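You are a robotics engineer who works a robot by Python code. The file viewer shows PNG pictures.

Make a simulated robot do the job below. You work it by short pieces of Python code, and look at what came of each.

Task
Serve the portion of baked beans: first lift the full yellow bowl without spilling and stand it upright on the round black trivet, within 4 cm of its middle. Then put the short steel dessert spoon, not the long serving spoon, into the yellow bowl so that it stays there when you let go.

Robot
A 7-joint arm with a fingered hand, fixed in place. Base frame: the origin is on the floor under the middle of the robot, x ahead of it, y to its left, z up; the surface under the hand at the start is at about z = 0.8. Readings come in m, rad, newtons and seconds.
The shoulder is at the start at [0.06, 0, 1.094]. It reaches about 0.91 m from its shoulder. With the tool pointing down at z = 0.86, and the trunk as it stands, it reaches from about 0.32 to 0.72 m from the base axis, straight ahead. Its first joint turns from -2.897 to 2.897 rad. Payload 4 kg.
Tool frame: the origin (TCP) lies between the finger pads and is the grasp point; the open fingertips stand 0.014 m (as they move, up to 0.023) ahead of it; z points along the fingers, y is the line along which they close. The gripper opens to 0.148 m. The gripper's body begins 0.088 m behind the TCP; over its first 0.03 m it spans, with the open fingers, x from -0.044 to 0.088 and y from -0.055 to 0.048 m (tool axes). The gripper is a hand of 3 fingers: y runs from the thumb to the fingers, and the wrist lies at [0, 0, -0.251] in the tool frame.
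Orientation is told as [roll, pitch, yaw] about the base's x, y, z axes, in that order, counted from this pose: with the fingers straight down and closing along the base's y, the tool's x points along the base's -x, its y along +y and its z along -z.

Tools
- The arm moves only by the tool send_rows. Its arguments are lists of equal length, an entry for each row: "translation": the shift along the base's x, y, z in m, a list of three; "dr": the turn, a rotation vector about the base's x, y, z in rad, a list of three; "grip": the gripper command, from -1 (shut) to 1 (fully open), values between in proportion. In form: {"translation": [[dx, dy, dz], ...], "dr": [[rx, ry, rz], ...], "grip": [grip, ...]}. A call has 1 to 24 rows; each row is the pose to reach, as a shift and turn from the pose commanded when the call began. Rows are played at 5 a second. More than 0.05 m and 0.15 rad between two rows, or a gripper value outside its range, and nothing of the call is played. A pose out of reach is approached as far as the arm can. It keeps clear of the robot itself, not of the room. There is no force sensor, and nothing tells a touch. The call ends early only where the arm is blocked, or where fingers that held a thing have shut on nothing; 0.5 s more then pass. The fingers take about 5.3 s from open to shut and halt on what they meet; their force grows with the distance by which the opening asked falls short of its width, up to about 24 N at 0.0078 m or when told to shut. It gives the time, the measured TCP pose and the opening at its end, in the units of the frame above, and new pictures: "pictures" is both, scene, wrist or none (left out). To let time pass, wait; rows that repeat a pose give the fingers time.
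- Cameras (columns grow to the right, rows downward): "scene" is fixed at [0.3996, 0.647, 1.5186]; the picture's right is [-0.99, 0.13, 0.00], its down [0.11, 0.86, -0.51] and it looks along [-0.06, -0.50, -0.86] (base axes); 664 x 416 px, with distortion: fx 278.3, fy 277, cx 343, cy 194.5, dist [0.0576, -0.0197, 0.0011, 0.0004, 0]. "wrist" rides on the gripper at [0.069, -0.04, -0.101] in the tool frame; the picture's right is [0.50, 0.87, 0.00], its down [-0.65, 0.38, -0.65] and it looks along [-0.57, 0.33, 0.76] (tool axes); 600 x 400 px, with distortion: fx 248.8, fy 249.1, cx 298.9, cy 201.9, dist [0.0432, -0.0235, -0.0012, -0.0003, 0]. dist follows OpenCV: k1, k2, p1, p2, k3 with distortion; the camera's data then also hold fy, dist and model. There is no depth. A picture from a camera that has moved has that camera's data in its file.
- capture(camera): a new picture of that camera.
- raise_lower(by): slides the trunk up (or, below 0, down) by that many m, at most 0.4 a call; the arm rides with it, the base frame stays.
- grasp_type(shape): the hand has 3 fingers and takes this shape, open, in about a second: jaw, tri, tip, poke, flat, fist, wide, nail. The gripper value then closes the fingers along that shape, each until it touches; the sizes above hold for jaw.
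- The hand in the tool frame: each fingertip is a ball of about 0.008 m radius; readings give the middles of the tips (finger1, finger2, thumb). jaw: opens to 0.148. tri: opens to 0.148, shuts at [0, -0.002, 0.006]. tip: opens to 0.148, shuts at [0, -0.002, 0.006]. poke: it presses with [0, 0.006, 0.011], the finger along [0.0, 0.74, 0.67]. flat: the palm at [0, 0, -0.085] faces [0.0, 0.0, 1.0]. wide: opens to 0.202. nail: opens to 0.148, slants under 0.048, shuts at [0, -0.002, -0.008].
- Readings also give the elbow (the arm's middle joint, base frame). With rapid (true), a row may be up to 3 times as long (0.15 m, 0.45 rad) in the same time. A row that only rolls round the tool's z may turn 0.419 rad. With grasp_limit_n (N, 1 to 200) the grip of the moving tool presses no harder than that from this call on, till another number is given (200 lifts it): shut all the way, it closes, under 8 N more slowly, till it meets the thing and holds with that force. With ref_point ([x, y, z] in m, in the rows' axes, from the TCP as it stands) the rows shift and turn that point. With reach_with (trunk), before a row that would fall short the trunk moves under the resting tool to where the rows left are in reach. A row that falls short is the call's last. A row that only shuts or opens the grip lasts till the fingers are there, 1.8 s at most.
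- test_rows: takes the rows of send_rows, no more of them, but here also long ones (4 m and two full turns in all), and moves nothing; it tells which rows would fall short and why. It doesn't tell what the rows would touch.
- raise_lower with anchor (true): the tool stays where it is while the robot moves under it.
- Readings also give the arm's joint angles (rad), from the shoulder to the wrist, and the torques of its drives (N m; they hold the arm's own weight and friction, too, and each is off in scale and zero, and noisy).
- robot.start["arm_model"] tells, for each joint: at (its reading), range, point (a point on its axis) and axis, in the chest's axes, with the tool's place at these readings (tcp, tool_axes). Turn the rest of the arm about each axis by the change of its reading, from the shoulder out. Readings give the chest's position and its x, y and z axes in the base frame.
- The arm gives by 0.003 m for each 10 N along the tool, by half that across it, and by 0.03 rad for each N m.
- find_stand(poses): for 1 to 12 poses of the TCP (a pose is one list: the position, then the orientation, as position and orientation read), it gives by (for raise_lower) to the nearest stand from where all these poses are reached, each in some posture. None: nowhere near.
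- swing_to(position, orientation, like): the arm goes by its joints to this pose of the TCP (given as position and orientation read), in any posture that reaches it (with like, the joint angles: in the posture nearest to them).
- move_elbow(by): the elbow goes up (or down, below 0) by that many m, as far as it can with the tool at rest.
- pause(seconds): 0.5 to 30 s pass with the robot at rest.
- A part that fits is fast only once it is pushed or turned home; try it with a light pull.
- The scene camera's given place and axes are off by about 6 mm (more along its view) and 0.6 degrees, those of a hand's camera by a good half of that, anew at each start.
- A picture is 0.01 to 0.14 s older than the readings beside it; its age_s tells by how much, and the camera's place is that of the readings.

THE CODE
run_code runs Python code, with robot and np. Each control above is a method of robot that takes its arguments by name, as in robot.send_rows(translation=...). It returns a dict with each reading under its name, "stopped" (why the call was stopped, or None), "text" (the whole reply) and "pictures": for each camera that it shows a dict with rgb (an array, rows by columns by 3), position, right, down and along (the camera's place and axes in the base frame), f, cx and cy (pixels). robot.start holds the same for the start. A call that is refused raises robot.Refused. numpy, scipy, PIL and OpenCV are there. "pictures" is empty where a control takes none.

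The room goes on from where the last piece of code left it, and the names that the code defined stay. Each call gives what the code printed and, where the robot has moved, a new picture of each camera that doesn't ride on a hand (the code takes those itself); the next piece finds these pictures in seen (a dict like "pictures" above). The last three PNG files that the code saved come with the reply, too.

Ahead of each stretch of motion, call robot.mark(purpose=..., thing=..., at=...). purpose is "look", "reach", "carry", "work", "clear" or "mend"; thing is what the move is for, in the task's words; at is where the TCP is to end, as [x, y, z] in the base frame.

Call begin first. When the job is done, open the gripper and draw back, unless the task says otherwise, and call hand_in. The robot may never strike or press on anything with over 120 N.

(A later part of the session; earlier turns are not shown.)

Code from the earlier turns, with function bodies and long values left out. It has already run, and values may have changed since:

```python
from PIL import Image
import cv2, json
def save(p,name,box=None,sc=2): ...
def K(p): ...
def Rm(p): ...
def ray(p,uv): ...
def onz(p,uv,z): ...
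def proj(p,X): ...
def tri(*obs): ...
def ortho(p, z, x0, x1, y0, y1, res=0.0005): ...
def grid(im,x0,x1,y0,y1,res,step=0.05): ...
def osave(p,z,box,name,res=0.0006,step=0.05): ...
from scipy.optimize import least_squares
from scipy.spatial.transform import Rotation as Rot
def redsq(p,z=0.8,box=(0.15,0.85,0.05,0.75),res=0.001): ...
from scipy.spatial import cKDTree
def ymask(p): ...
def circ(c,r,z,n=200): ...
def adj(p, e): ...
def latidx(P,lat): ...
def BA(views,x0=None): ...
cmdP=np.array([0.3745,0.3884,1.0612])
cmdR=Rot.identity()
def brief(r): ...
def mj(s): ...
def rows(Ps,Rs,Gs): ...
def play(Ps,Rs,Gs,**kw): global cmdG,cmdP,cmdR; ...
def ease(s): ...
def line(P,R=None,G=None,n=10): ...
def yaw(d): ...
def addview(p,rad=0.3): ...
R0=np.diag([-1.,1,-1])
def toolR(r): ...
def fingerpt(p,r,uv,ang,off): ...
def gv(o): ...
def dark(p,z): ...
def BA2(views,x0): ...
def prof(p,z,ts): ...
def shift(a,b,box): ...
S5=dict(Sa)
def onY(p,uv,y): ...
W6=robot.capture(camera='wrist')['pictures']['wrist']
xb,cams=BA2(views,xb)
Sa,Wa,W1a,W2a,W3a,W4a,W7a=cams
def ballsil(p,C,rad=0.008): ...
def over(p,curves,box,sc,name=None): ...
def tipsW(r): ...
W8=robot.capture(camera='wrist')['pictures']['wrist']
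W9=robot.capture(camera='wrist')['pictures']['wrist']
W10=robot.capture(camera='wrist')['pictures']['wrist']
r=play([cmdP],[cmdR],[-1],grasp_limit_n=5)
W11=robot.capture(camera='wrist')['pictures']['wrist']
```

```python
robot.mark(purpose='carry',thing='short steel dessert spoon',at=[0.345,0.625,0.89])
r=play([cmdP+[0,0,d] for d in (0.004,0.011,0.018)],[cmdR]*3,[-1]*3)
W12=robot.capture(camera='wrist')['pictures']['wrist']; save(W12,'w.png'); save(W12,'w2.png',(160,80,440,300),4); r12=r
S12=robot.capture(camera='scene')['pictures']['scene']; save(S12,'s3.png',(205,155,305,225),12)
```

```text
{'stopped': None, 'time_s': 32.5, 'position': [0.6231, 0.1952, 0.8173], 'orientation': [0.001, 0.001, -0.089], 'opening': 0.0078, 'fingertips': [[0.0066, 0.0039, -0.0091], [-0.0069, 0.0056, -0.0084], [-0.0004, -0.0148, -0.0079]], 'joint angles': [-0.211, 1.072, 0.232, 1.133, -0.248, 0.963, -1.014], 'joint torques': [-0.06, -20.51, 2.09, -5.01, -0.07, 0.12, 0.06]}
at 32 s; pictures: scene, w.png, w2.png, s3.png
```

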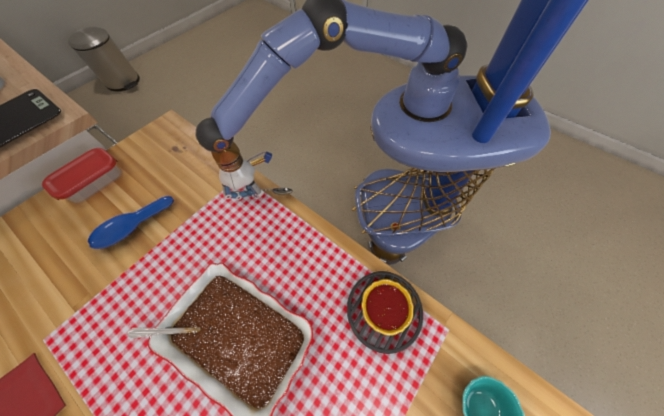

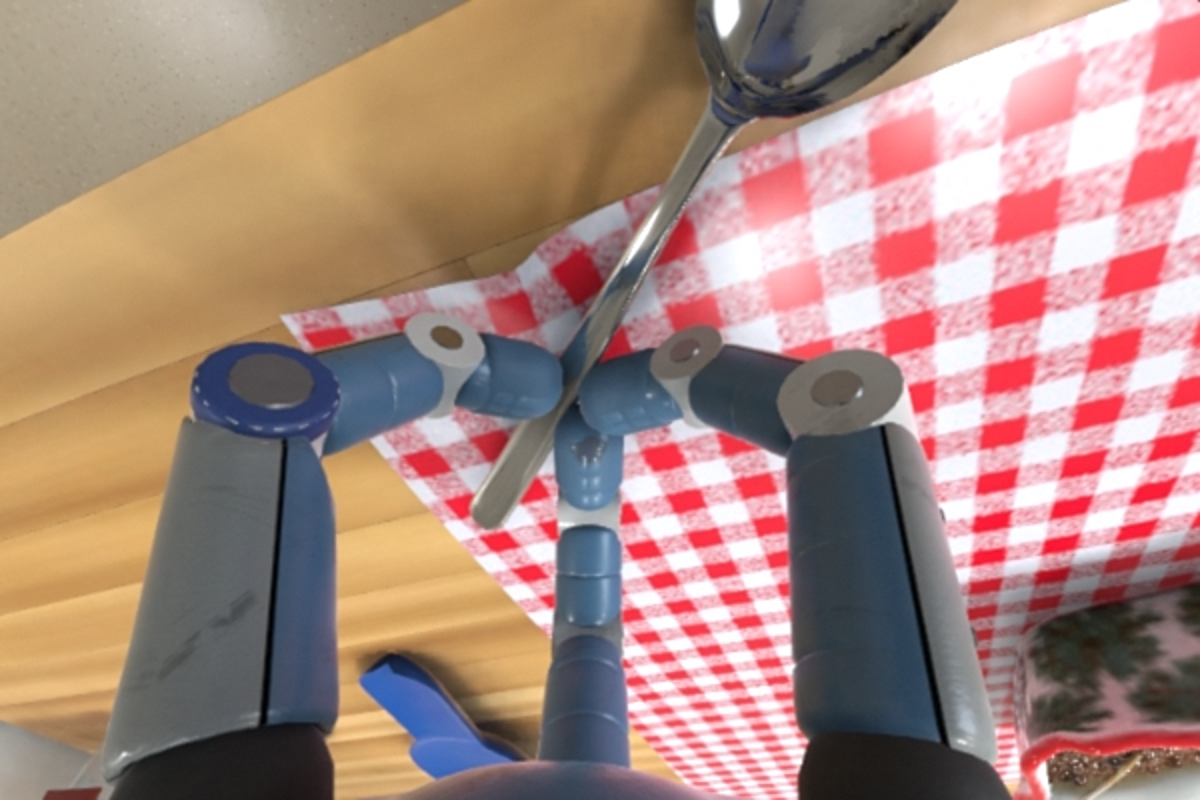

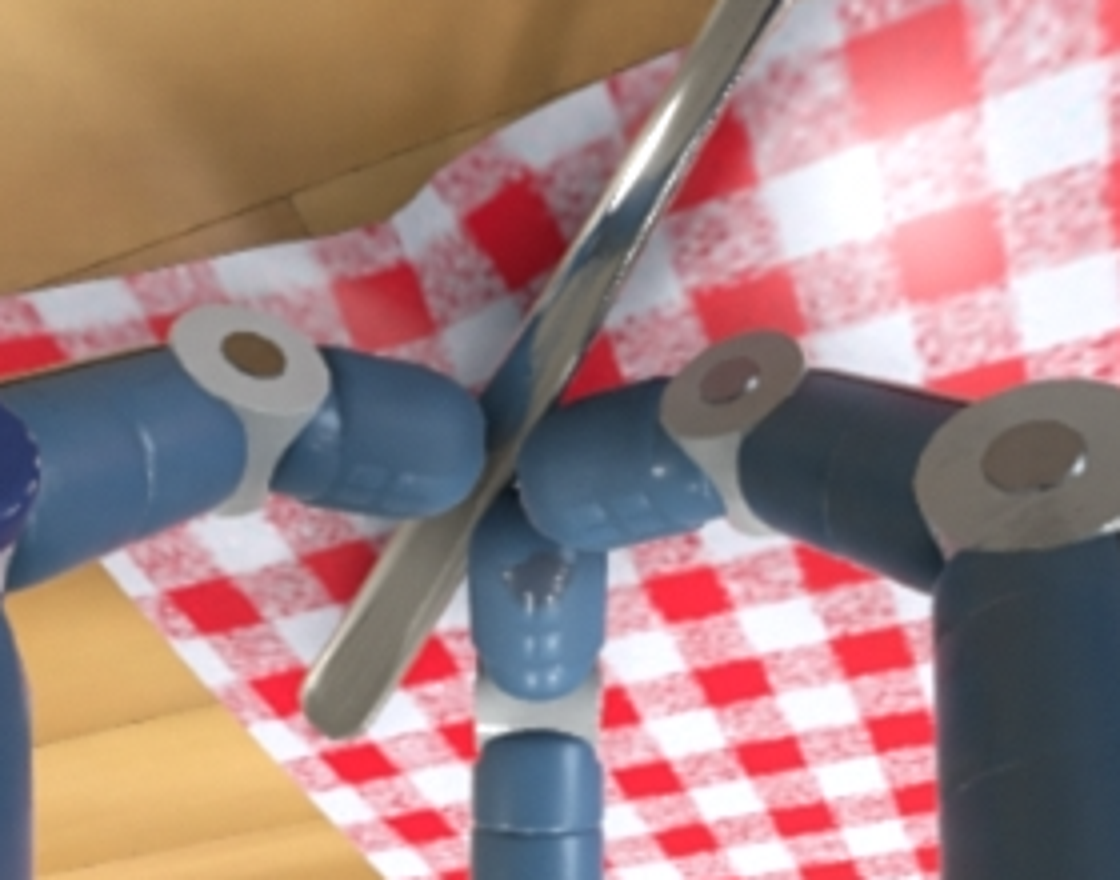

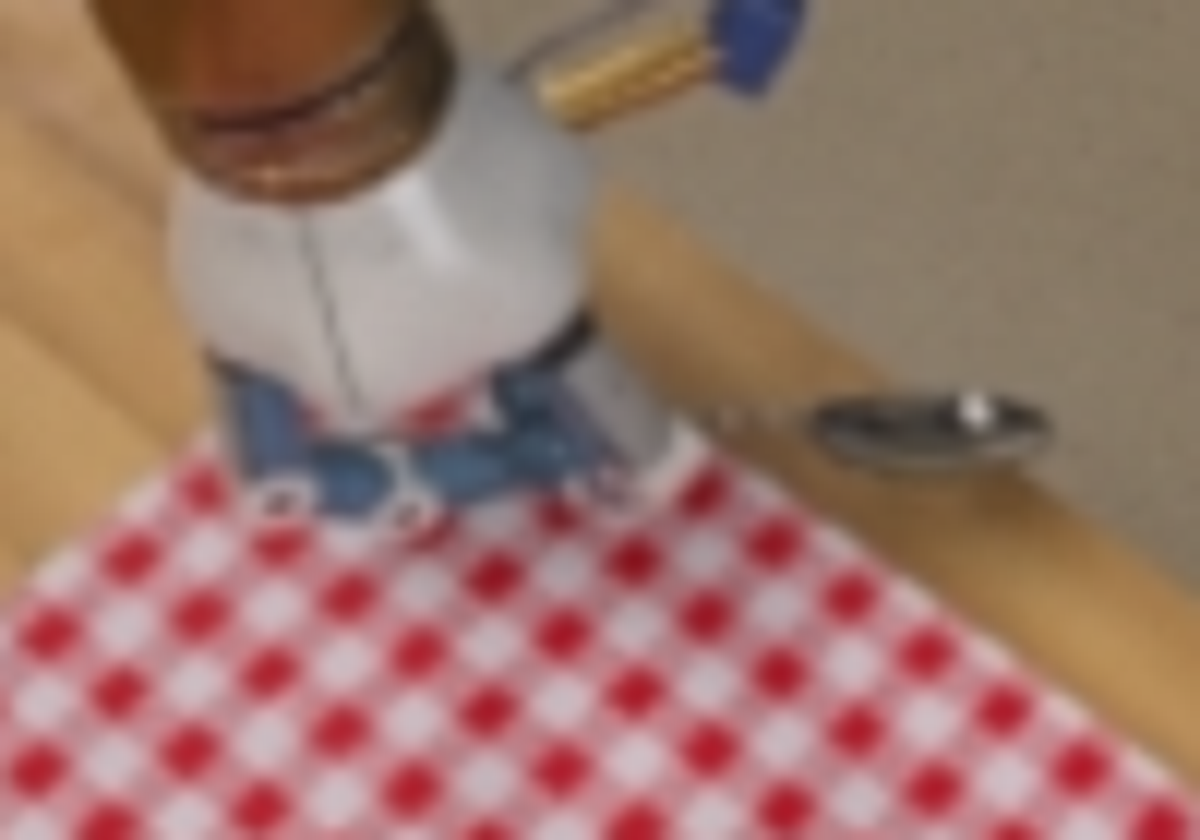

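```python
# refine each wrist view on the cloth, away from the wrinkle
def refine(p,rad=0.25):
    pa=adj(p,xb[6:12]); P=redsq(pa,z=xb[18]); ij,er=latidx(P,xb[12:18]); uv=proj(pa,P); c=(P-pa['position'])@Rm(pa).T
    k=(er<0.25)&(np.linalg.norm(P[:,:2]-pa['position'][:2],axis=1)<rad)&(c[:,2]>0)&(np.hypot(c[:,0],c[:,1])<1.5*c[:,2])&(np.linalg.norm(P[:,:2]-[0.62,0.18],axis=1)>0.05)
    Q=np.c_[xb[12:14]+ij[k]@np.array([xb[14:16],xb[16:18]]),np.full(k.sum(),xb[18])]
    def res(e):
        r=((proj(adj(p,xb[6:12]+e),Q)-uv[k])/0.4).ravel(); return np.r_[np.sign(r)*np.sqrt(np.log1p(r**2)),e/np.array([.001]*3+[.003]*3)]
    e=least_squares(res,np.zeros(6),x_scale=1e-3).x; print(k.sum(),e); return adj(p,xb[6:12]+e)
W8a=refine(W8);W12a=refine(W12);W11a=refine(W11)
def zoom(p,box,sc,name,step=10):
    im=over(p,[],box,sc)
    for u in range(-(-box[0]//step)*step,box[2],step):
        for v in range(-(-box[1]//step)*step,box[3],step):
            cv2.circle(im,(int((u+0.5-box[0])*sc),int((v+0.5-box[1])*sc)),1,(0,255,0),-1)
        cv2.putText(im,str(u),(int((u+0.5-box[0])*sc)-12,12),0,0.4,(0,255,0),1)
    for v in range(-(-box[1]//step)*step,box[3],step): cv2.putText(im,str(v),(0,int((v+0.5-box[1])*sc)+4),0,0.4,(0,255,0),1)
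    Image.fromarray(im).save(name)
# spoon model: s from tip towards handle, lateral, height over table
ss=np.array([0.062,0.068,0.078,0.09,0.105,0.125,0.145,0.165,0.178,0.184,0.187])
hh=np.array([0.0125,0.0145,0.0155,0.0145,0.0115,0.008,0.0045,0.0025,0.003,0.004,0.0045])
ww=np.array([0.0045,0.003,0.0025,0.0027,0.0032,0.0041,0.005,0.0057,0.0057,0.004,0.0])
tt=np.linspace(0.2,2*np.pi-0.2,60)
head=np.c_[0.0315+0.0315*np.cos(tt),0.0185*np.sin(tt)*(1+0.08*np.cos(tt)),0.0138-0.0013*np.cos(tt)]
hand_=np.r_[np.c_[ss,ww,hh],np.c_[ss,-ww,hh][::-1]]
Rs0=yaw(-5.2); T0=np.array([0.4955,0.202,0.8008])
def sp(X,R=Rs0,T=T0): return R.apply(X)+T
G=(0,255,0)
a=over(W8a,[(proj(W8a,sp(c)),G) for c in (head[(head[:,0]>0.02)],hand_)],(220,0,540,280),3)
b_=over(W7a,[(proj(W7a,sp(c)),G) for c in (head[(head[:,0]>0.02)],hand_)],(220,0,480,280),3)
Image.fromarray(np.hstack([a,b_])).save('o1.png')
zoom(W12,(220,0,500,280),4,'o2.png')
over(S5,[(proj(S5,sp(c)),G) for c in (head,hand_)],(215,175,305,210),14,'o3.png');
```

```text
45 [ 0.0001 -0.0012 -0.0006 -0.0009  0.0005  0.0013]
48 [-0.0008 -0.     -0.0002 -0.0003  0.0045  0.0014]
47 [-0.0006  0.0004 -0.0013 -0.0011  0.0027  0.0028]
at 32 s; pictures: o1.png, o2.png, o3.png
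```

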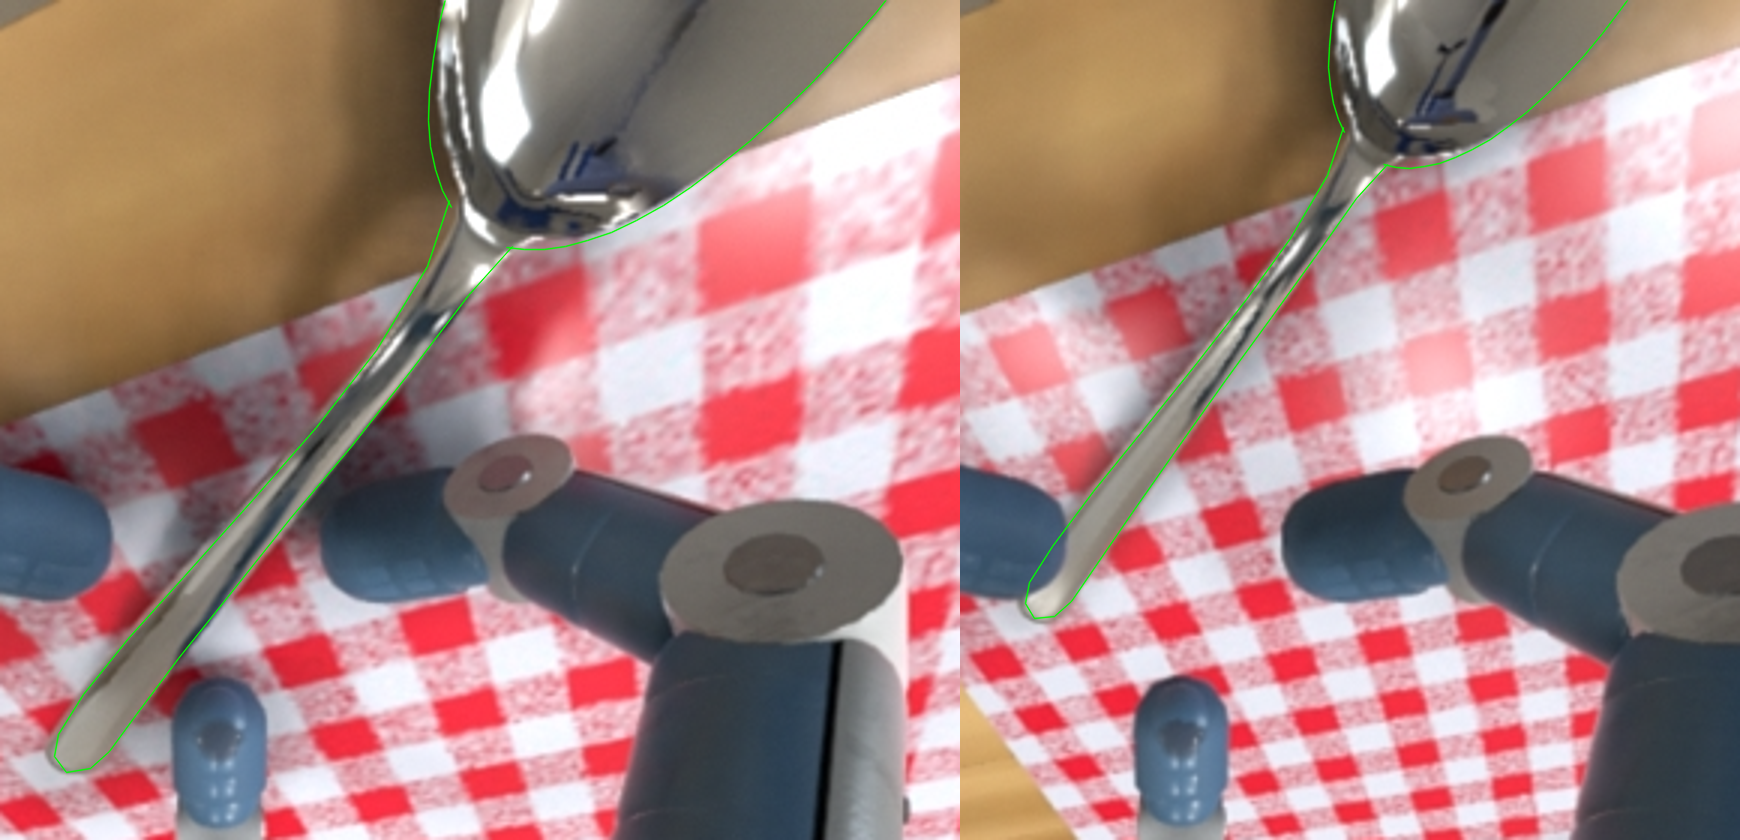

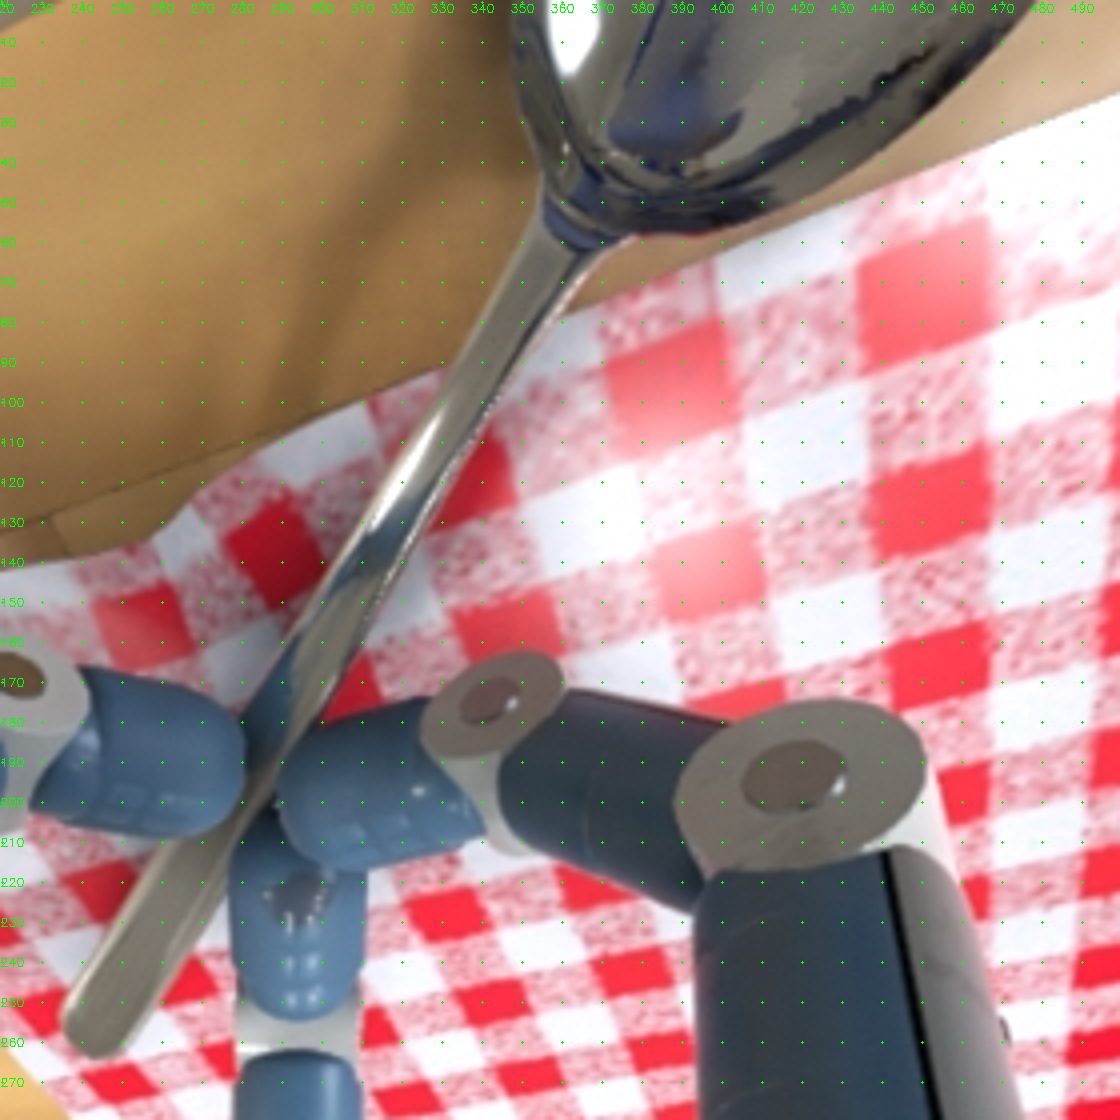

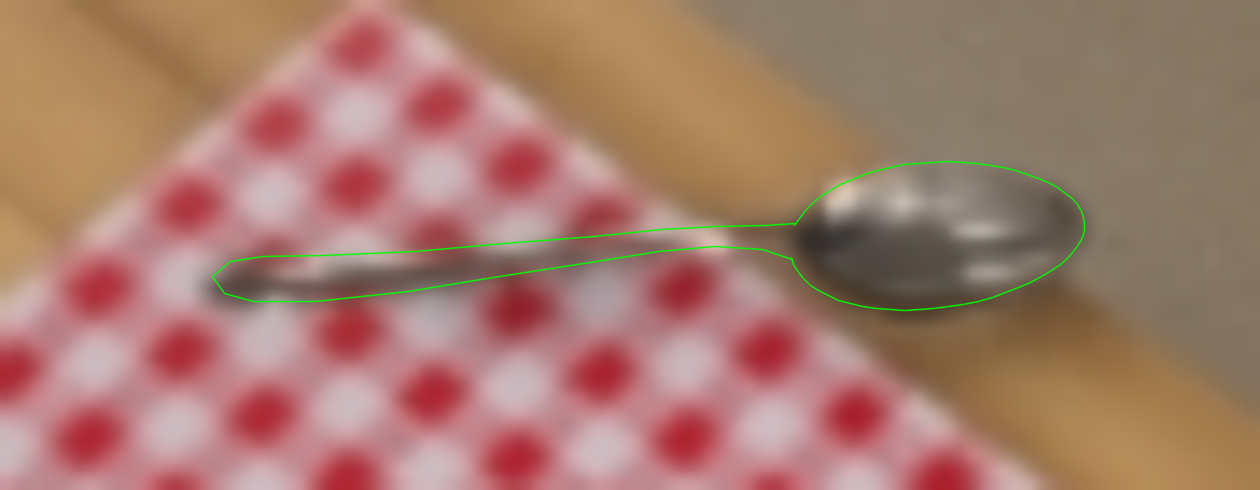

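```python
head=np.c_[0.0315+0.0315*np.cos(tt),0.018*np.sin(tt)*(1+0.06*np.cos(tt)),0.0135-0.0013*np.cos(tt)]
def dens(c,n=600):
    L=np.r_[0,np.cumsum(np.linalg.norm(np.diff(c,axis=0),axis=1))]; q=np.linspace(0,L[-1],n); return np.c_[[np.interp(q,L,c[:,i]) for i in range(3)]].T
ww[0]=0.0038; ww[1]=0.0027; hand_=np.r_[np.c_[ss,ww,hh],np.c_[ss,-ww,hh][::-1]]
HD,HN=dens(head),dens(hand_,1500)
def z2(pts,box,sc): return np.array(pts,float)/sc+np.array(box[:2])-0.5
S12a=dict(Sa);S12a['rgb']=S12['rgb']
obs=[(W12a,HD,z2([(512,20),(514,80),(530,140),(680,235),(760,220),(860,165),(950,95),(1030,5)],(220,0),4),1),
     (W12a,HN,z2([(525,240),(470,350),(400,455),(330,565),(260,685),(150,870),(80,985),(62,1020),(95,1059),(125,1040),(190,935),(330,705),(400,580),(470,460),(540,340),(590,268)],(220,0),4),1),
     (S12a,HD,z2([(1055,425),(930,393),(860,400),(990,395)],(205,155),12),2)]
pts=[(S12a,np.array([0,0,0.0148]),z2([(1055,425)],(205,155),12)[0],2),(S12a,np.array([0.063,0,0.0125]),z2([(808,422)],(205,155),12)[0],2)]
GP=np.array([0.127,0,0.008])
def fit(obs,pts,R,g):
    def pose(x):
        R2=R*Rot.from_rotvec(x[:3]); return R2,g+x[3:]-R2.apply(GP)
    def res(x):
        R2,T=pose(x); r=[]
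        for p,c,uv,w in obs:
            q=proj(p,sp(c,R2,T)); i=np.clip(cKDTree(q).query(uv)[1],1,len(q)-2); t=q[i+1]-q[i-1]; t/=np.linalg.norm(t,axis=1)[:,None]+1e-9
            e=uv-q[i]; r+=list(w*(e[:,0]*t[:,1]-e[:,1]*t[:,0]))
        for p,X,uv,w in pts: r+=list(w*(proj(p,sp(X,R2,T))[0]-uv))
        return np.r_[r,x[3:]/0.002]
    s=least_squares(res,np.zeros(6),x_scale=[.05]*3+[.002]*3,diff_step=None); print('rms',np.sqrt(np.mean(s.fun**2))); return pose(s.x)
def report(R,T,r):
    Tl=toolR(r);P=np.array(r['position'])
    print('ypr',R.as_euler('ZYX',degrees=True),'tip',sp([0,0,0.0148],R,T),'lowest rim',sp(HD,R,T)[:,2].min(),'belly',sp([0.033,0,0],R,T))
    print('tool: grip',(sp(GP,R,T)-P)@Tl,'tip',(sp([0,0,0.0148],R,T)-P)@Tl,'end',(sp([0.187,0,0.0045],R,T)-P)@Tl)
R12,T12=fit(obs,pts,Rot.from_euler('ZYX',[-8,-5,35],degrees=True),np.array([0.6225,0.19,0.824]))
report(R12,T12,r12)
over(W12a,[(proj(W12a,sp(c,R12,T12)),G) for c in (head[(head[:,0]>0.02)],hand_)],(220,0,500,280),3,'o1.png')
over(S12a,[(proj(S12a,sp(c,R12,T12)),G) for c in (head,hand_)],(215,175,305,210),14,'o3.png');
```

```text
rms 1.3726872947865925
ypr [-5.736  -6.5756 27.2322] tip [0.4929 0.1976 0.8151] lowest rim 0.8090993934702881 belly [0.5277 0.2009 0.8058]
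tool: grip [ 0.003  -0.0074 -0.0063] tip [ 0.1299 -0.0092  0.0024] end [-0.057  -0.0065 -0.0101]
at 32 s; pictures: o1.png, o3.png
```

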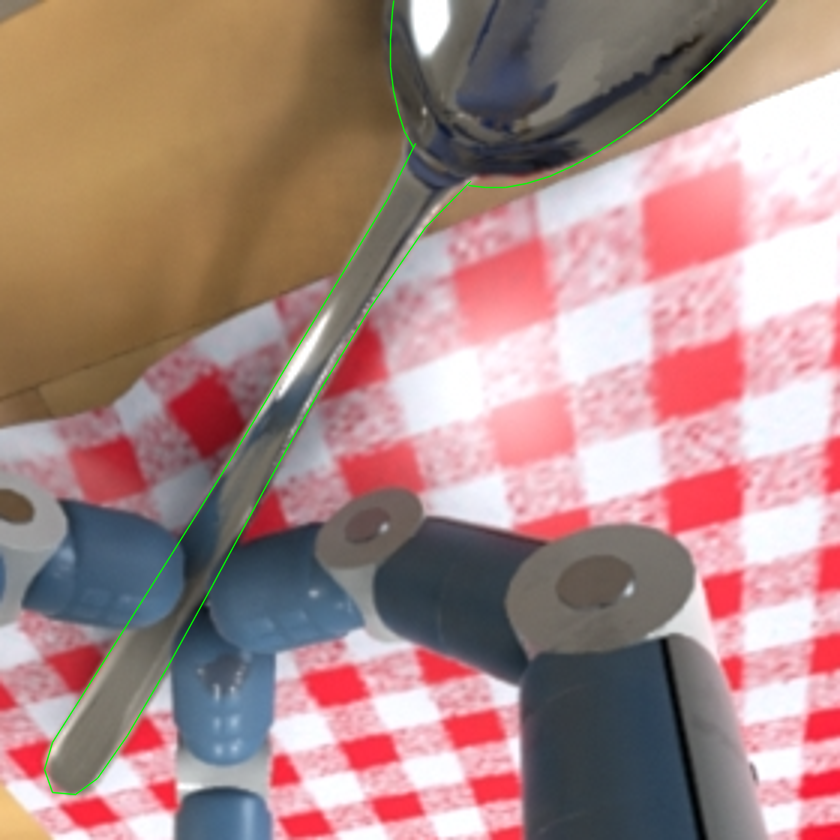

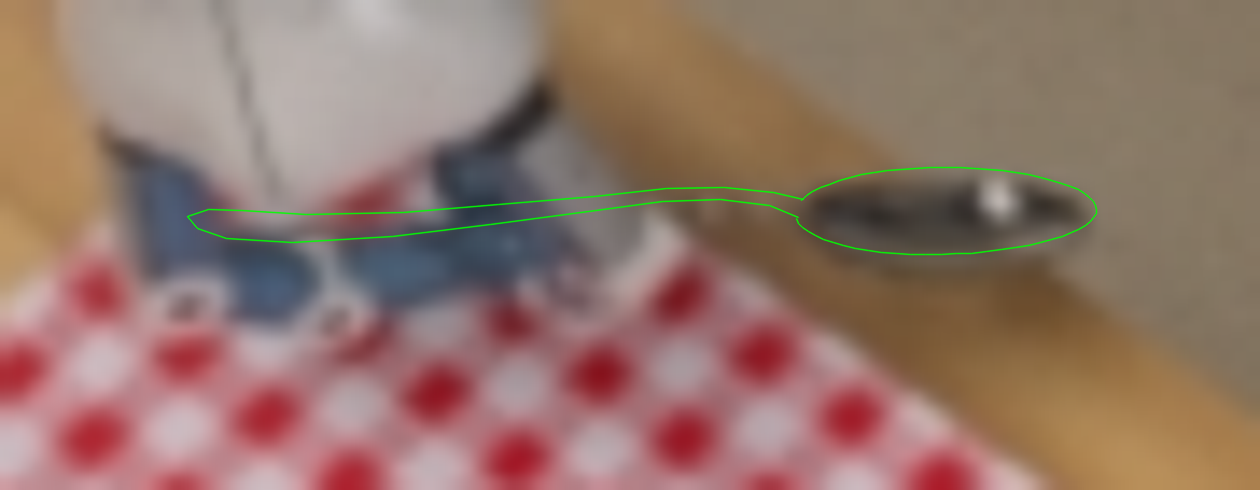

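```python
D=[(0,0,0.0005),(0,0,0.002),(0,0.001,0.006),(-0.001,0.004,0.012),(-0.003,0.009,0.017),(-0.004,0.012,0.019)]
r=play([cmdP+d for d in D],[cmdR]*len(D),[-1]*len(D),grasp_limit_n=12)
W13=robot.capture(camera='wrist')['pictures']['wrist']; zoom(W13,(220,0,500,280),4,'o2.png'); r13=r
S13=robot.capture(camera='scene')['pictures']['scene']; save(S13,'s3.png',(205,155,305,225),12)
```

```text
{'stopped': None, 'time_s': 34.0, 'position': [0.617, 0.2082, 0.8373], 'orientation': [0.001, 0.0, -0.089], 'opening': 0.005, 'fingertips': [[0.0055, 0.0034, -0.0102], [-0.0049, 0.004, -0.0099], [-0.0003, -0.0151, -0.0069]], 'joint angles': [-0.23, 1.033, 0.237, 1.141, -0.243, 0.991, -0.993], 'joint torques': [0.17, -20.31, 1.93, -5.11, 0.01, 0.09, 0.0]}
at 34 s; pictures: scene, o2.png, s3.png
```

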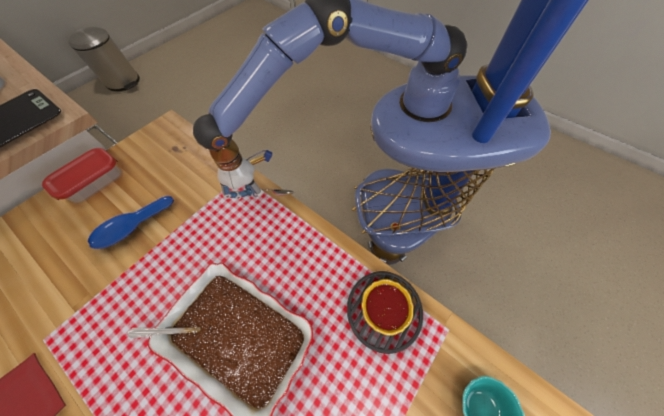

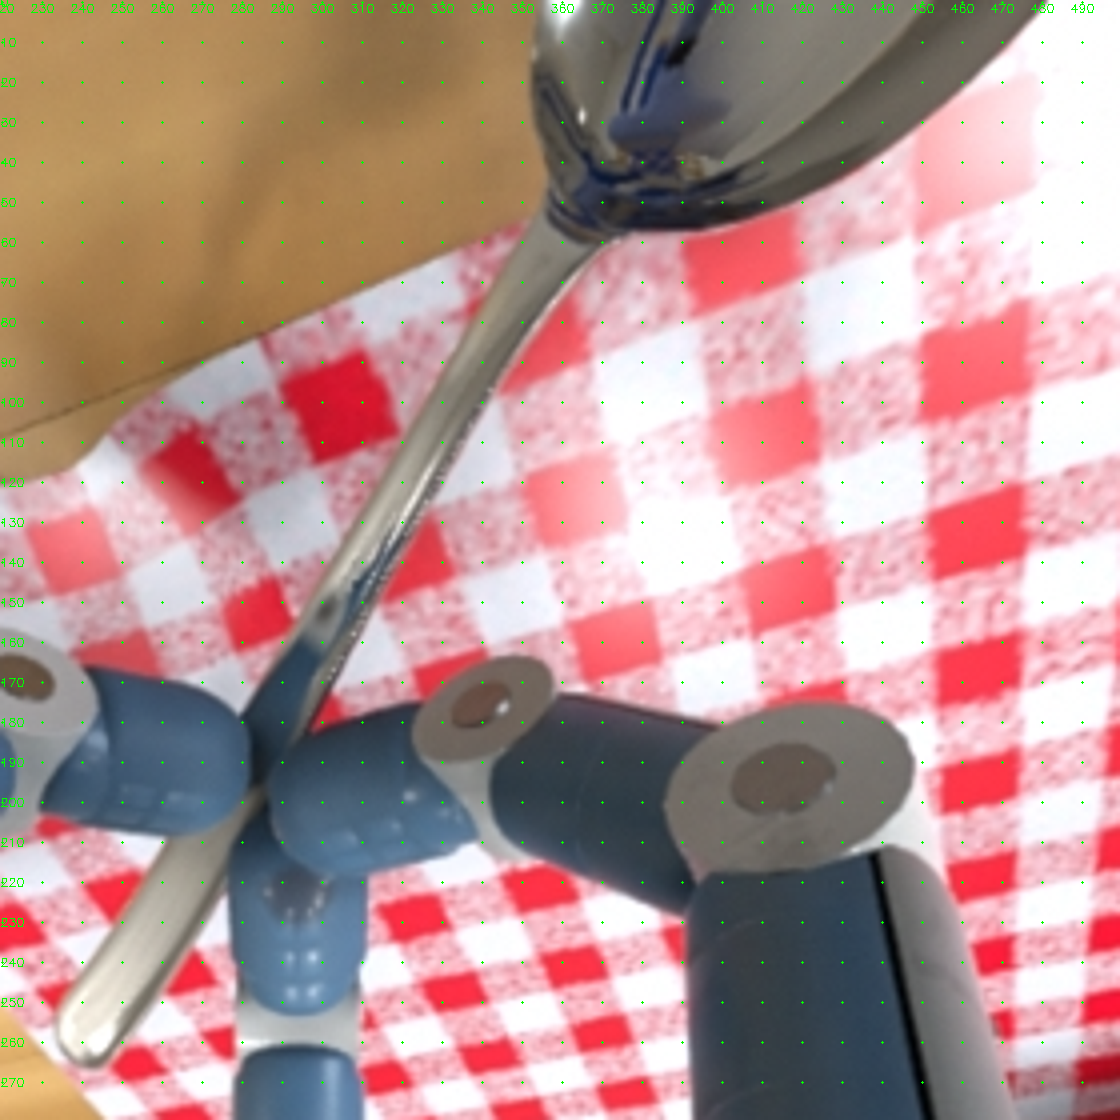

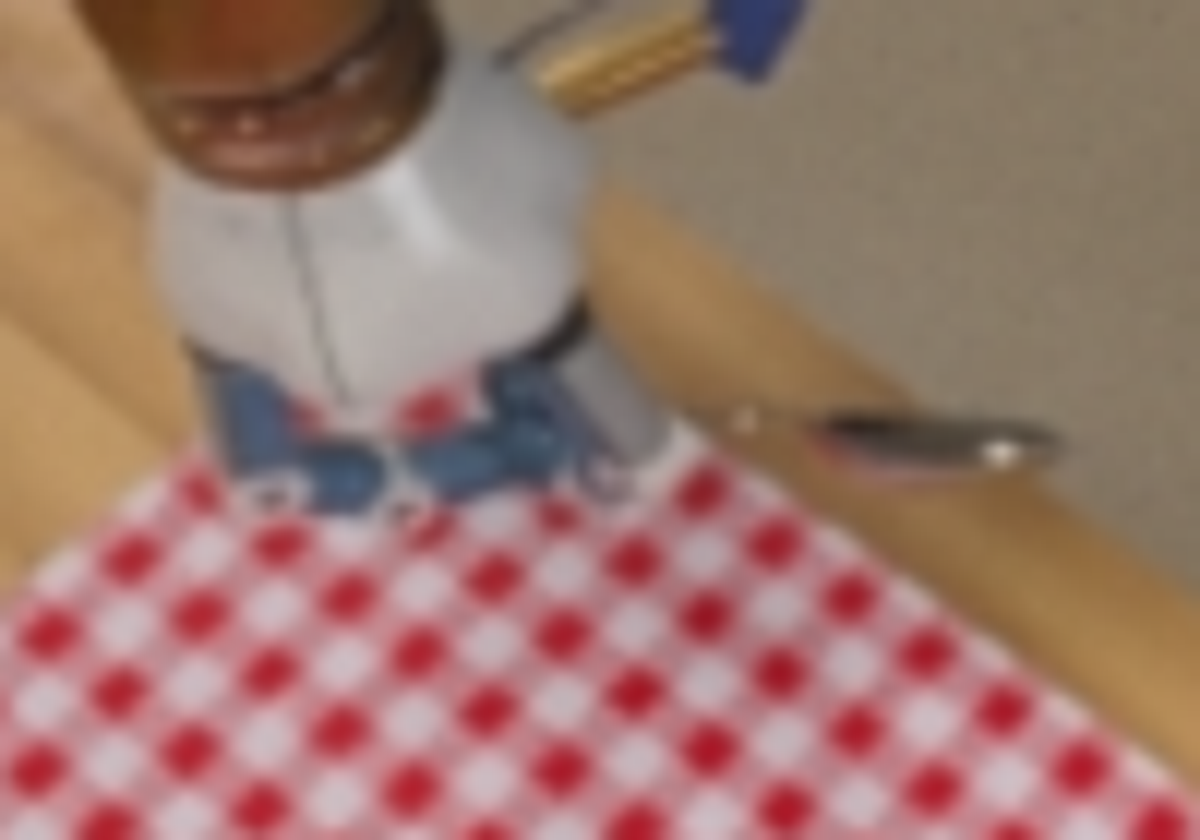

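```python
W13a=adj(W13,xb[6:12]); S13a=dict(Sa);S13a['rgb']=S13['rgb']
obs=[(W13a,HD,z2([(536,25),(531,90),(538,140),(680,230),(770,212),(860,168),(950,100),(1040,12)],(220,0),4),1),
     (W13a,HN,z2([(525,240),(470,340),(400,455),(330,565),(260,682),(150,865),(75,980),(56,1025),(90,1068),(120,1048),(190,940),(325,705),(400,575),(470,447),(530,338),(590,258)],(220,0),4),1),
     (S13a,HD,z2([(930,415),(860,412),(1000,420)],(205,155),12),2)]
pts=[(S13a,np.array([0,0,0.0148]),z2([(1066,437)],(205,155),12)[0],2),(S13a,np.array([0.063,0,0.0125]),z2([(805,425)],(205,155),12)[0],2)]
R13,T13=fit(obs,pts,Rot.from_euler('ZYX',[-8,-5,48],degrees=True),np.array(r13['position'])+toolR(r13)@[0.002,-0.006,-0.0075])
report(R13,T13,r13)
over(W13a,[(proj(W13a,sp(c,R13,T13)),G) for c in (head[(head[:,0]>0.02)],hand_)],(220,0,500,280),3,'o1.png')
over(S13a,[(proj(S13a,sp(c,R13,T13)),G) for c in (head,hand_)],(215,175,305,210),14,'o3.png');
W6a=refine(W6)
b=(0.21,0.37,0.48,0.64)
Image.fromarray(np.vstack([np.hstack([grid(ortho(p,z,*b,0.0003),*b,0.0003,0.02) for p in (S13a,W6a)]) for z in (0.872,0.861)])).save('o2.png')
```

```text
rms 1.698951328007564
ypr [-7.6053 -8.1744 35.7619] tip [0.488  0.2131 0.8326] lowest rim 0.8252552383117476 belly [0.5232 0.2171 0.8254]
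tool: grip [ 0.0024 -0.0081 -0.0079] tip [ 0.1289 -0.0066  0.0047] end [-0.0574 -0.0087 -0.0136]
29 [-0.0003 -0.0004 -0.0007  0.0008  0.0046 -0.001 ]
at 34 s; pictures: o1.png, o3.png, o2.png
```

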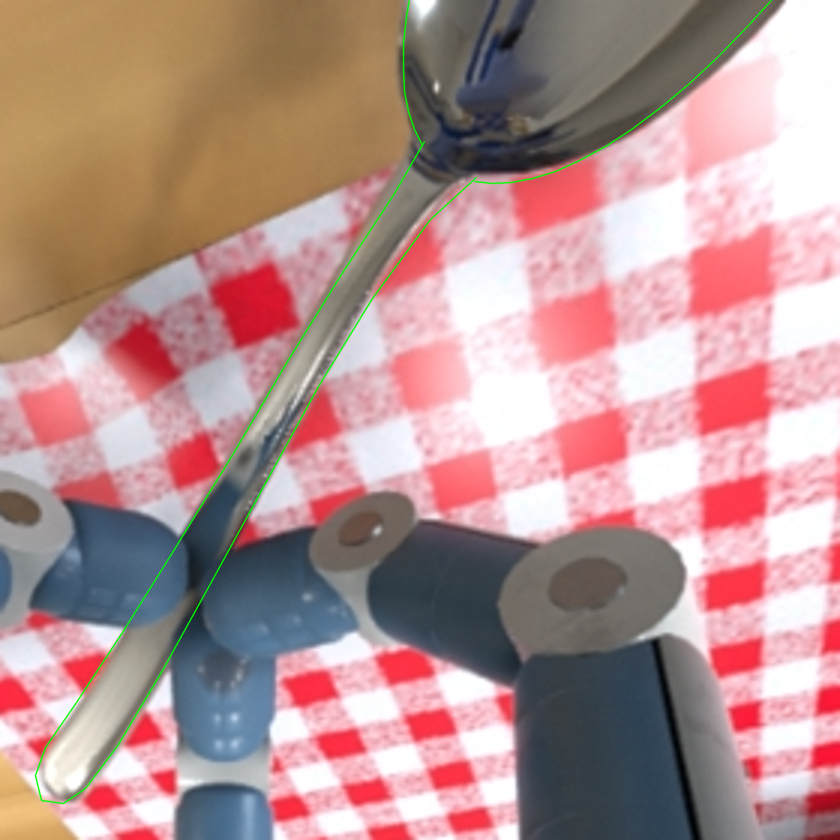

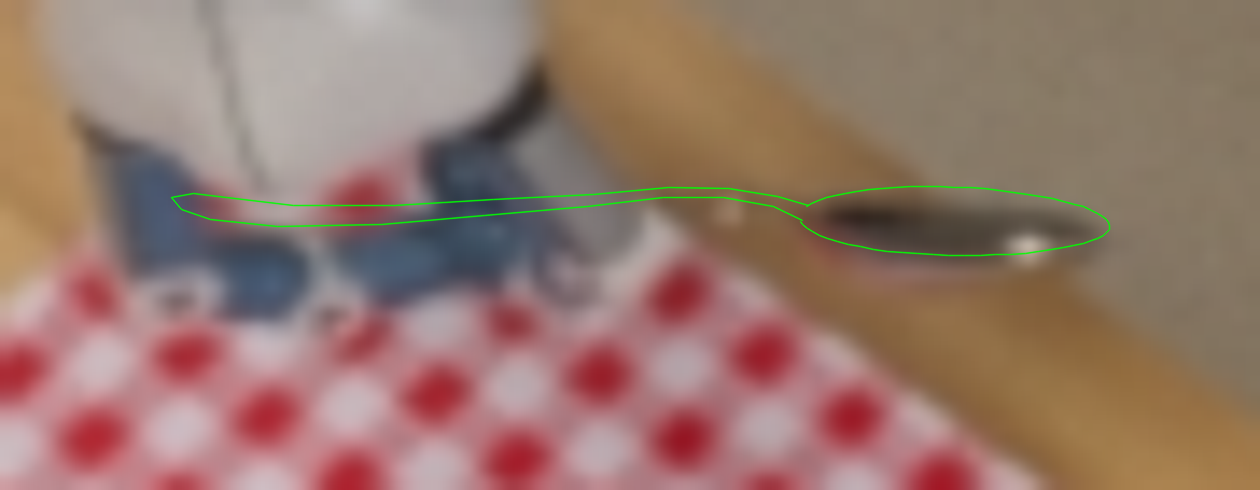

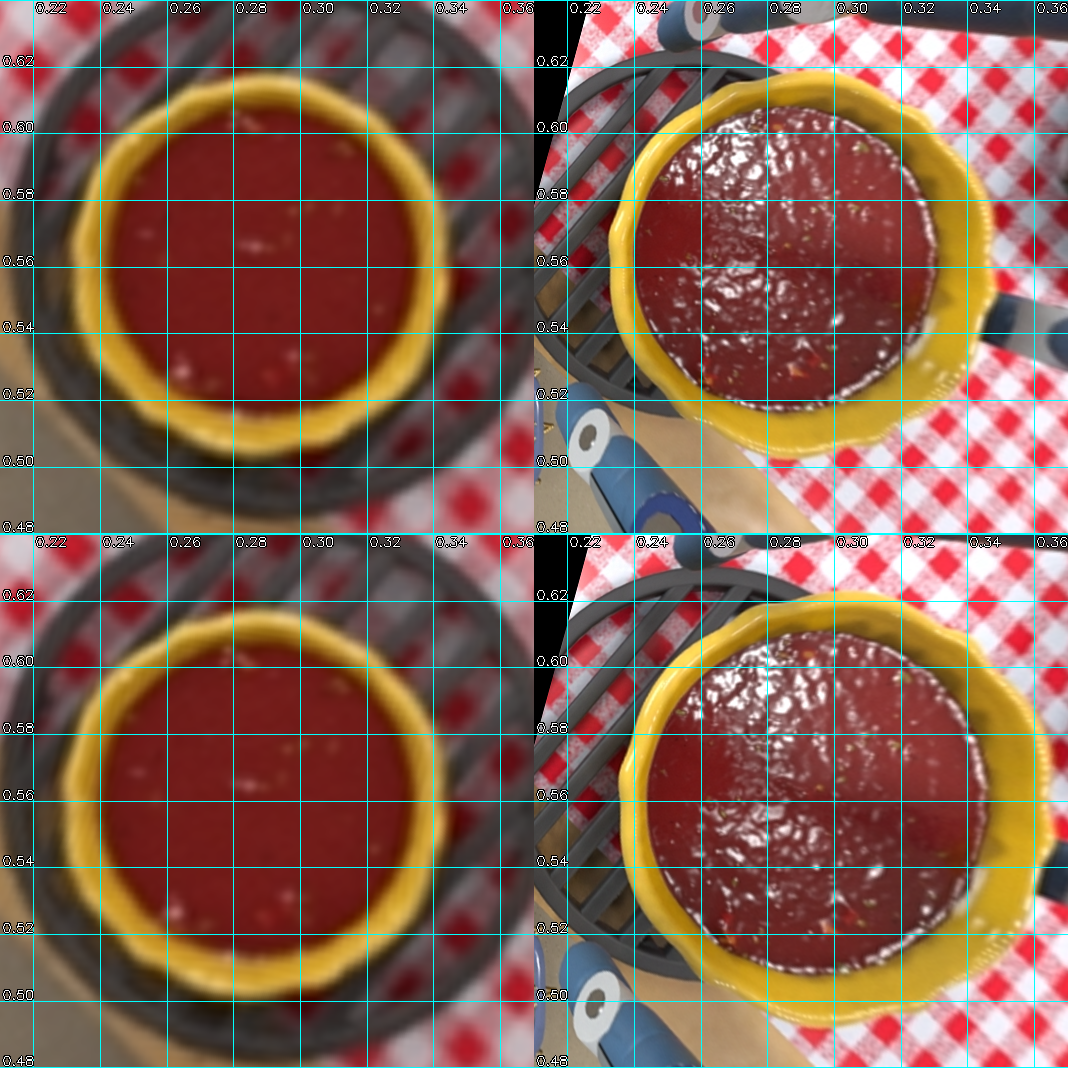

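```python
print([fingerpt(W13a,r13,z2([uv],(220,0),4)[0],np.radians(30),0.009) for uv in ((481,704),(783,779))])
BC=np.array([0.288,0.561]); RIMZ=0.8745
Tl=toolR(r13)
Rsp=Rot.from_euler('ZYX',[-8.3,-8.0,41],degrees=True)
Rt_s=Rot.from_matrix(Tl.T)*Rsp; gt=np.array([0.002,-0.0065,-0.0075]); Tt_s=gt-Rt_s.apply(GP)
print('tip in tool',sp([0,0,0.0148],Rt_s,Tt_s))
CL=dens(np.c_[ss,0*ss,hh],300)
def fingers(rt):
    out=[]
    for ang in (30,150,-90):
        e=np.array([np.cos(np.radians(ang)),np.sin(np.radians(ang)),0]); z=np.array([0,0,1.]); r_=max(rt,0.015) if ang==-90 else rt
        out.append(dens(np.array([e*r_-0.0085*z,e*(r_+0.0205)-0.0175*z,e*(0.0505+0.48*r_)-(0.0385+0.26*r_)*z,e*0.035-0.1*z]),80))
    return np.vstack(out)
rim=circ(BC,0.0535,RIMZ-0.0025,720); rimT=cKDTree(rim)
def plan(head_dir,pitch,roll,tipr,gap):
    R=Rot.from_euler('ZYX',[head_dir-180,-pitch,roll],degrees=True); d=np.array([np.cos(np.radians(head_dir)),np.sin(np.radians(head_dir))])
    z=0.88
    while True:
        T=np.r_[BC+tipr*d,z]-R.apply([0,0,0.0148])
        if rimT.query(sp(CL,R,T))[0].min()-0.0025-0.0018<gap: break
        z-=0.0002
    Rtool=R*Rt_s.inv(); P=T-Rtool.apply(Tt_s)
    s_at=CL[np.argmin(rimT.query(sp(CL,R,T))[0]),0]
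    cl=[rimT.query(Rtool.apply(fingers(rt))+P)[0].min()-0.0025-0.009 for rt in (0.007,0.016,0.021)]
    return P,Rtool*Rot.from_matrix(R0).inv(),z,s_at,np.array(cl)
for pitch in (24,27,30):
    for roll in (41,30,20,10,0):
        P,R,z,s_at,cl=plan(225,pitch,roll,0.032,0.002); print(pitch,roll,P,R.as_euler('xyz',degrees=True).round(0),'tipz %.4f s %.4f'%(z,s_at),cl)
```

```text
[(np.float64(0.0277), np.float64(-0.0163)), (np.float64(0.0491), np.float64(-0.0415))]
tip in tool [ 0.1285 -0.0039  0.0051]
24 41 [0.3436 0.6323 0.8814] [ -1. -16.  48.] tipz 0.8412 s 0.0916 [0.0115 0.0071 0.0051]
24 30 [0.346  0.631  0.8797] [-11. -16.  47.] tipz 0.8412 s 0.0916 [0.0092 0.0039 0.0012]
24 20 [0.3483 0.6294 0.8786] [-21. -15.  45.] tipz 0.8412 s 0.0916 [ 0.0068  0.002  -0.0009]
24 10 [0.3505 0.6276 0.8781] [-30. -15.  44.] tipz 0.8414 s 0.0916 [ 0.0043  0.0007 -0.0016]
24 0 [0.3527 0.6256 0.8778] [-40. -16.  42.] tipz 0.8414 s 0.0916 [ 0.0026  0.0003 -0.001 ]
27 41 [0.342  0.6307 0.8827] [ -1. -19.  48.] tipz 0.8362 s 0.0933 [0.0101 0.0058 0.0038]
27 30 [0.3445 0.6294 0.8811] [-11. -19.  47.] tipz 0.8362 s 0.0937 [ 0.0076  0.0024 -0.0003]
27 20 [0.3468 0.6279 0.8802] [-21. -18.  45.] tipz 0.8364 s 0.0937 [ 0.0053  0.0004 -0.0025]
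27 10 [0.349  0.6262 0.8795] [-30. -18.  44.] tipz 0.8364 s 0.0937 [ 0.0026 -0.001  -0.0033]
27 0 [0.3512 0.6242 0.8793] [-40. -19.  42.] tipz 0.8364 s 0.0937 [ 0.0009 -0.0012 -0.0023]
30 41 [0.3402 0.6288 0.8837] [ -1. -22.  48.] tipz 0.8310 s 0.0953 [0.0085 0.0044 0.0024]
30 30 [0.3427 0.6276 0.8823] [-11. -22.  47.] tipz 0.8312 s 0.0953 [ 0.0061  0.0008 -0.0018]
30 20 [0.345  0.6262 0.8812] [-21. -21.  45.] tipz 0.8312 s 0.0958 [ 0.0035 -0.0016 -0.0046]
30 10 [0.3473 0.6244 0.8806] [-30. -21.  44.] tipz 0.8312 s 0.0958 [ 0.0006 -0.0031 -0.0053]
30 0 [0.3495 0.6225 0.8805] [-39. -22.  42.] tipz 0.8314 s 0.0958 [-0.001  -0.0029 -0.0037]
at 34 s; pictures: none, as the robot has not moved
```

```python
PF,RF,z,s_at,cl=plan(225,25,25,0.032,0.003); print(PF,RF.as_euler('xyz'),z,s_at,cl)
back=np.array([np.cos(np.radians(45)),np.sin(np.radians(45)),0])
PS=PF+back*0.012+[0,0,0.055]
n=22; t=np.arange(1,n+1)/n; s=ease(t); sz=ease(np.minimum(1,t*1.8)); rv=(RF*cmdR.inv()).as_rotvec()
Ps=[np.r_[cmdP[:2]+(PS-cmdP)[:2]*a,cmdP[2]+(PS-cmdP)[2]*b_] for a,b_ in zip(s,sz)]; Rs=[Rot.from_rotvec(rv*a)*cmdR for a in s]
for P,R in list(zip(Ps,Rs))[::3]: print(P,(R*Rot.from_matrix(R0)).apply(sp([0,0,0.0148],Rt_s,Tt_s))+P)
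tr=robot.test_rows(**rows(Ps+[PF],Rs+[RF],[-1]*(n+1)))['text']; print(tr)
if tr.startswith('every'):
    robot.mark(purpose='carry',thing='short steel dessert spoon',at=PF.tolist())
    r=play(Ps,Rs,[-1]*n); r14=r
    W14=robot.capture(camera='wrist')['pictures']['wrist']; save(W14,'w.png'); zoom(W14,(220,0,500,280),4,'o2.png')
    S14=robot.capture(camera='scene')['pictures']['scene']; S14a=dict(Sa);S14a['rgb']=S14['rgb']
    def inW(r,c): return sp(c,Rt_s,Tt_s)@toolR(r).T+np.array(r['position'])
    over(S14a,[(proj(S14a,inW(r,c)),G) for c in (head,hand_)],(320,250,460,390),8,'o3.png')
```

```text
[0.3467 0.6297 0.8806] [-0.28   -0.2868  0.8014] 0.8406000000000043 0.09201865272757669 [0.0084 0.0031 0.0002]
[0.6175 0.209  0.8381] [0.4891 0.2162 0.8328]
[0.5979 0.241  0.8605] [0.4695 0.2401 0.8515]
[0.5582 0.3059 0.8973] [0.4317 0.2886 0.8814]
[0.5057 0.3918 0.9277] [0.3854 0.3531 0.9035]
[0.4498 0.4833 0.9356] [0.3406 0.4231 0.904 ]
[0.4007 0.5638 0.9356] [0.3046 0.4864 0.8989]
[0.3671 0.6187 0.9356] [0.2817 0.5308 0.8963]
[0.3552 0.6382 0.9356] [0.2739 0.5469 0.8956]
would fall short: row 21, 22 (row 21: the arm is stretched; short by 0.009 m and 0.017 rad; another posture of the arm reaches the last pose; with reach_with the robot looks for a place from which the rows are in reach)
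fingertips at the last pose, as now bent (base frame): [[0.337, 0.628, 0.887], [0.343, 0.636, 0.89], [0.353, 0.619, 0.891]]
at 34 s; pictures: scene
```

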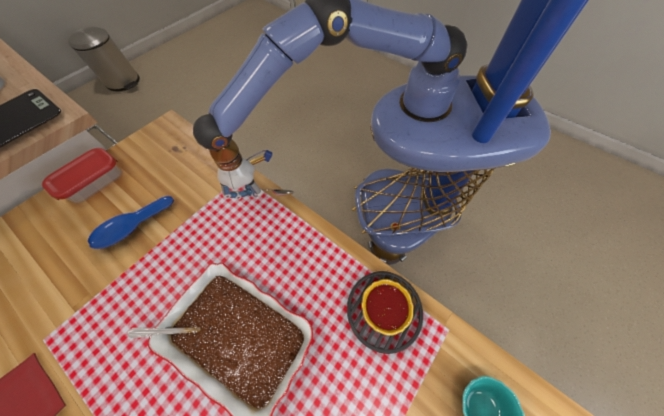

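```python
def carry(hd,roll):
    PF,RF,z,s_at,cl=plan(hd,25,roll,0.032,0.003)
    back=-np.array([np.cos(np.radians(hd)),np.sin(np.radians(hd)),0]); PS=PF+back*0.012+[0,0,0.055]
    n=22; t=np.arange(1,n+1)/n; s=ease(t); sz=ease(np.minimum(1,t*1.8)); rv=(RF*cmdR.inv()).as_rotvec()
    Ps=[np.r_[cmdP[:2]+(PS-cmdP)[:2]*a,cmdP[2]+(PS-cmdP)[2]*b_] for a,b_ in zip(s,sz)]; Rs=[Rot.from_rotvec(rv*a)*cmdR for a in s]
    wr=PS+RF.apply([0,0,0.251])
    tr=robot.test_rows(**rows(Ps+[PF,PF+back*0.02+[0,0,0.06]],Rs+[RF]*2,[-1]*(n+2)))['text']; print(hd,roll,PF,z,cl,np.linalg.norm(wr-[0.06,0,1.094]),tr.split('\n')[0])
    return Ps,Rs,PF,RF,back
for hd,roll in ((225,34),(235,30),(240,27),(245,25)): carry(hd,roll)
```

```text
225 34 [0.3447 0.631  0.8818] 0.8406000000000043 [0.0104 0.0054 0.003 ] 0.6531346223710384 every row is in reach
235 30 [0.3326 0.6394 0.8812] 0.8406000000000043 [0.0095 0.0043 0.0016] 0.6539745323074587 every row is in reach
240 27 [0.3264 0.6428 0.8808] 0.8406000000000043 [0.0088 0.0036 0.0007] 0.6536074934902709 every row is in reach
245 25 [0.3196 0.6457 0.8806] 0.8406000000000043 [0.0084 0.0031 0.0002] 0.6504008502791154 every row is in reach
at 34 s; pictures: scene
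```

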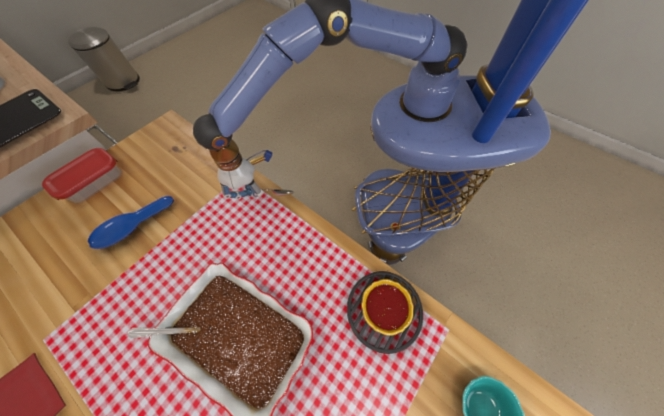

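```python
HDG=248
Ps,Rs,PF,RF,back=carry(HDG,28)
robot.mark(purpose='carry',thing='short steel dessert spoon',at=PF.tolist())
r=play(Ps,Rs,[-1]*len(Ps)); r14=r
W14=robot.capture(camera='wrist')['pictures']['wrist']; save(W14,'w.png'); zoom(W14,(220,0,500,280),4,'o2.png')
S14=robot.capture(camera='scene')['pictures']['scene']; S14a=dict(Sa);S14a['rgb']=S14['rgb']
def inW(r,c): return sp(c,Rt_s,Tt_s)@toolR(r).T+np.array(r['position'])
over(S14a,[(proj(S14a,inW(r,c)),G) for c in (head,hand_)],(320,250,460,390),8,'o3.png');
```

```text
248 28 [0.3144 0.6474 0.881 ] 0.8406000000000043 [0.0091 0.0038 0.001 ] 0.6443696095461882 every row is in reach
{'stopped': None, 'time_s': 38.8, 'position': [0.3202, 0.6578, 0.9368], 'orientation': [-0.226, -0.289, 1.208], 'opening': 0.0049, 'fingertips': [[0.0055, 0.0034, -0.0102], [-0.0049, 0.004, -0.0099], [-0.0003, -0.0151, -0.0069]], 'joint angles': [-1.15, 1.119, 0.387, 0.721, -0.665, 1.124, -1.237], 'joint torques': [0.17, -22.66, 1.89, -5.63, -0.35, -0.28, 0.1]}
at 39 s; pictures: scene, w.png, o2.png, o3.png
```

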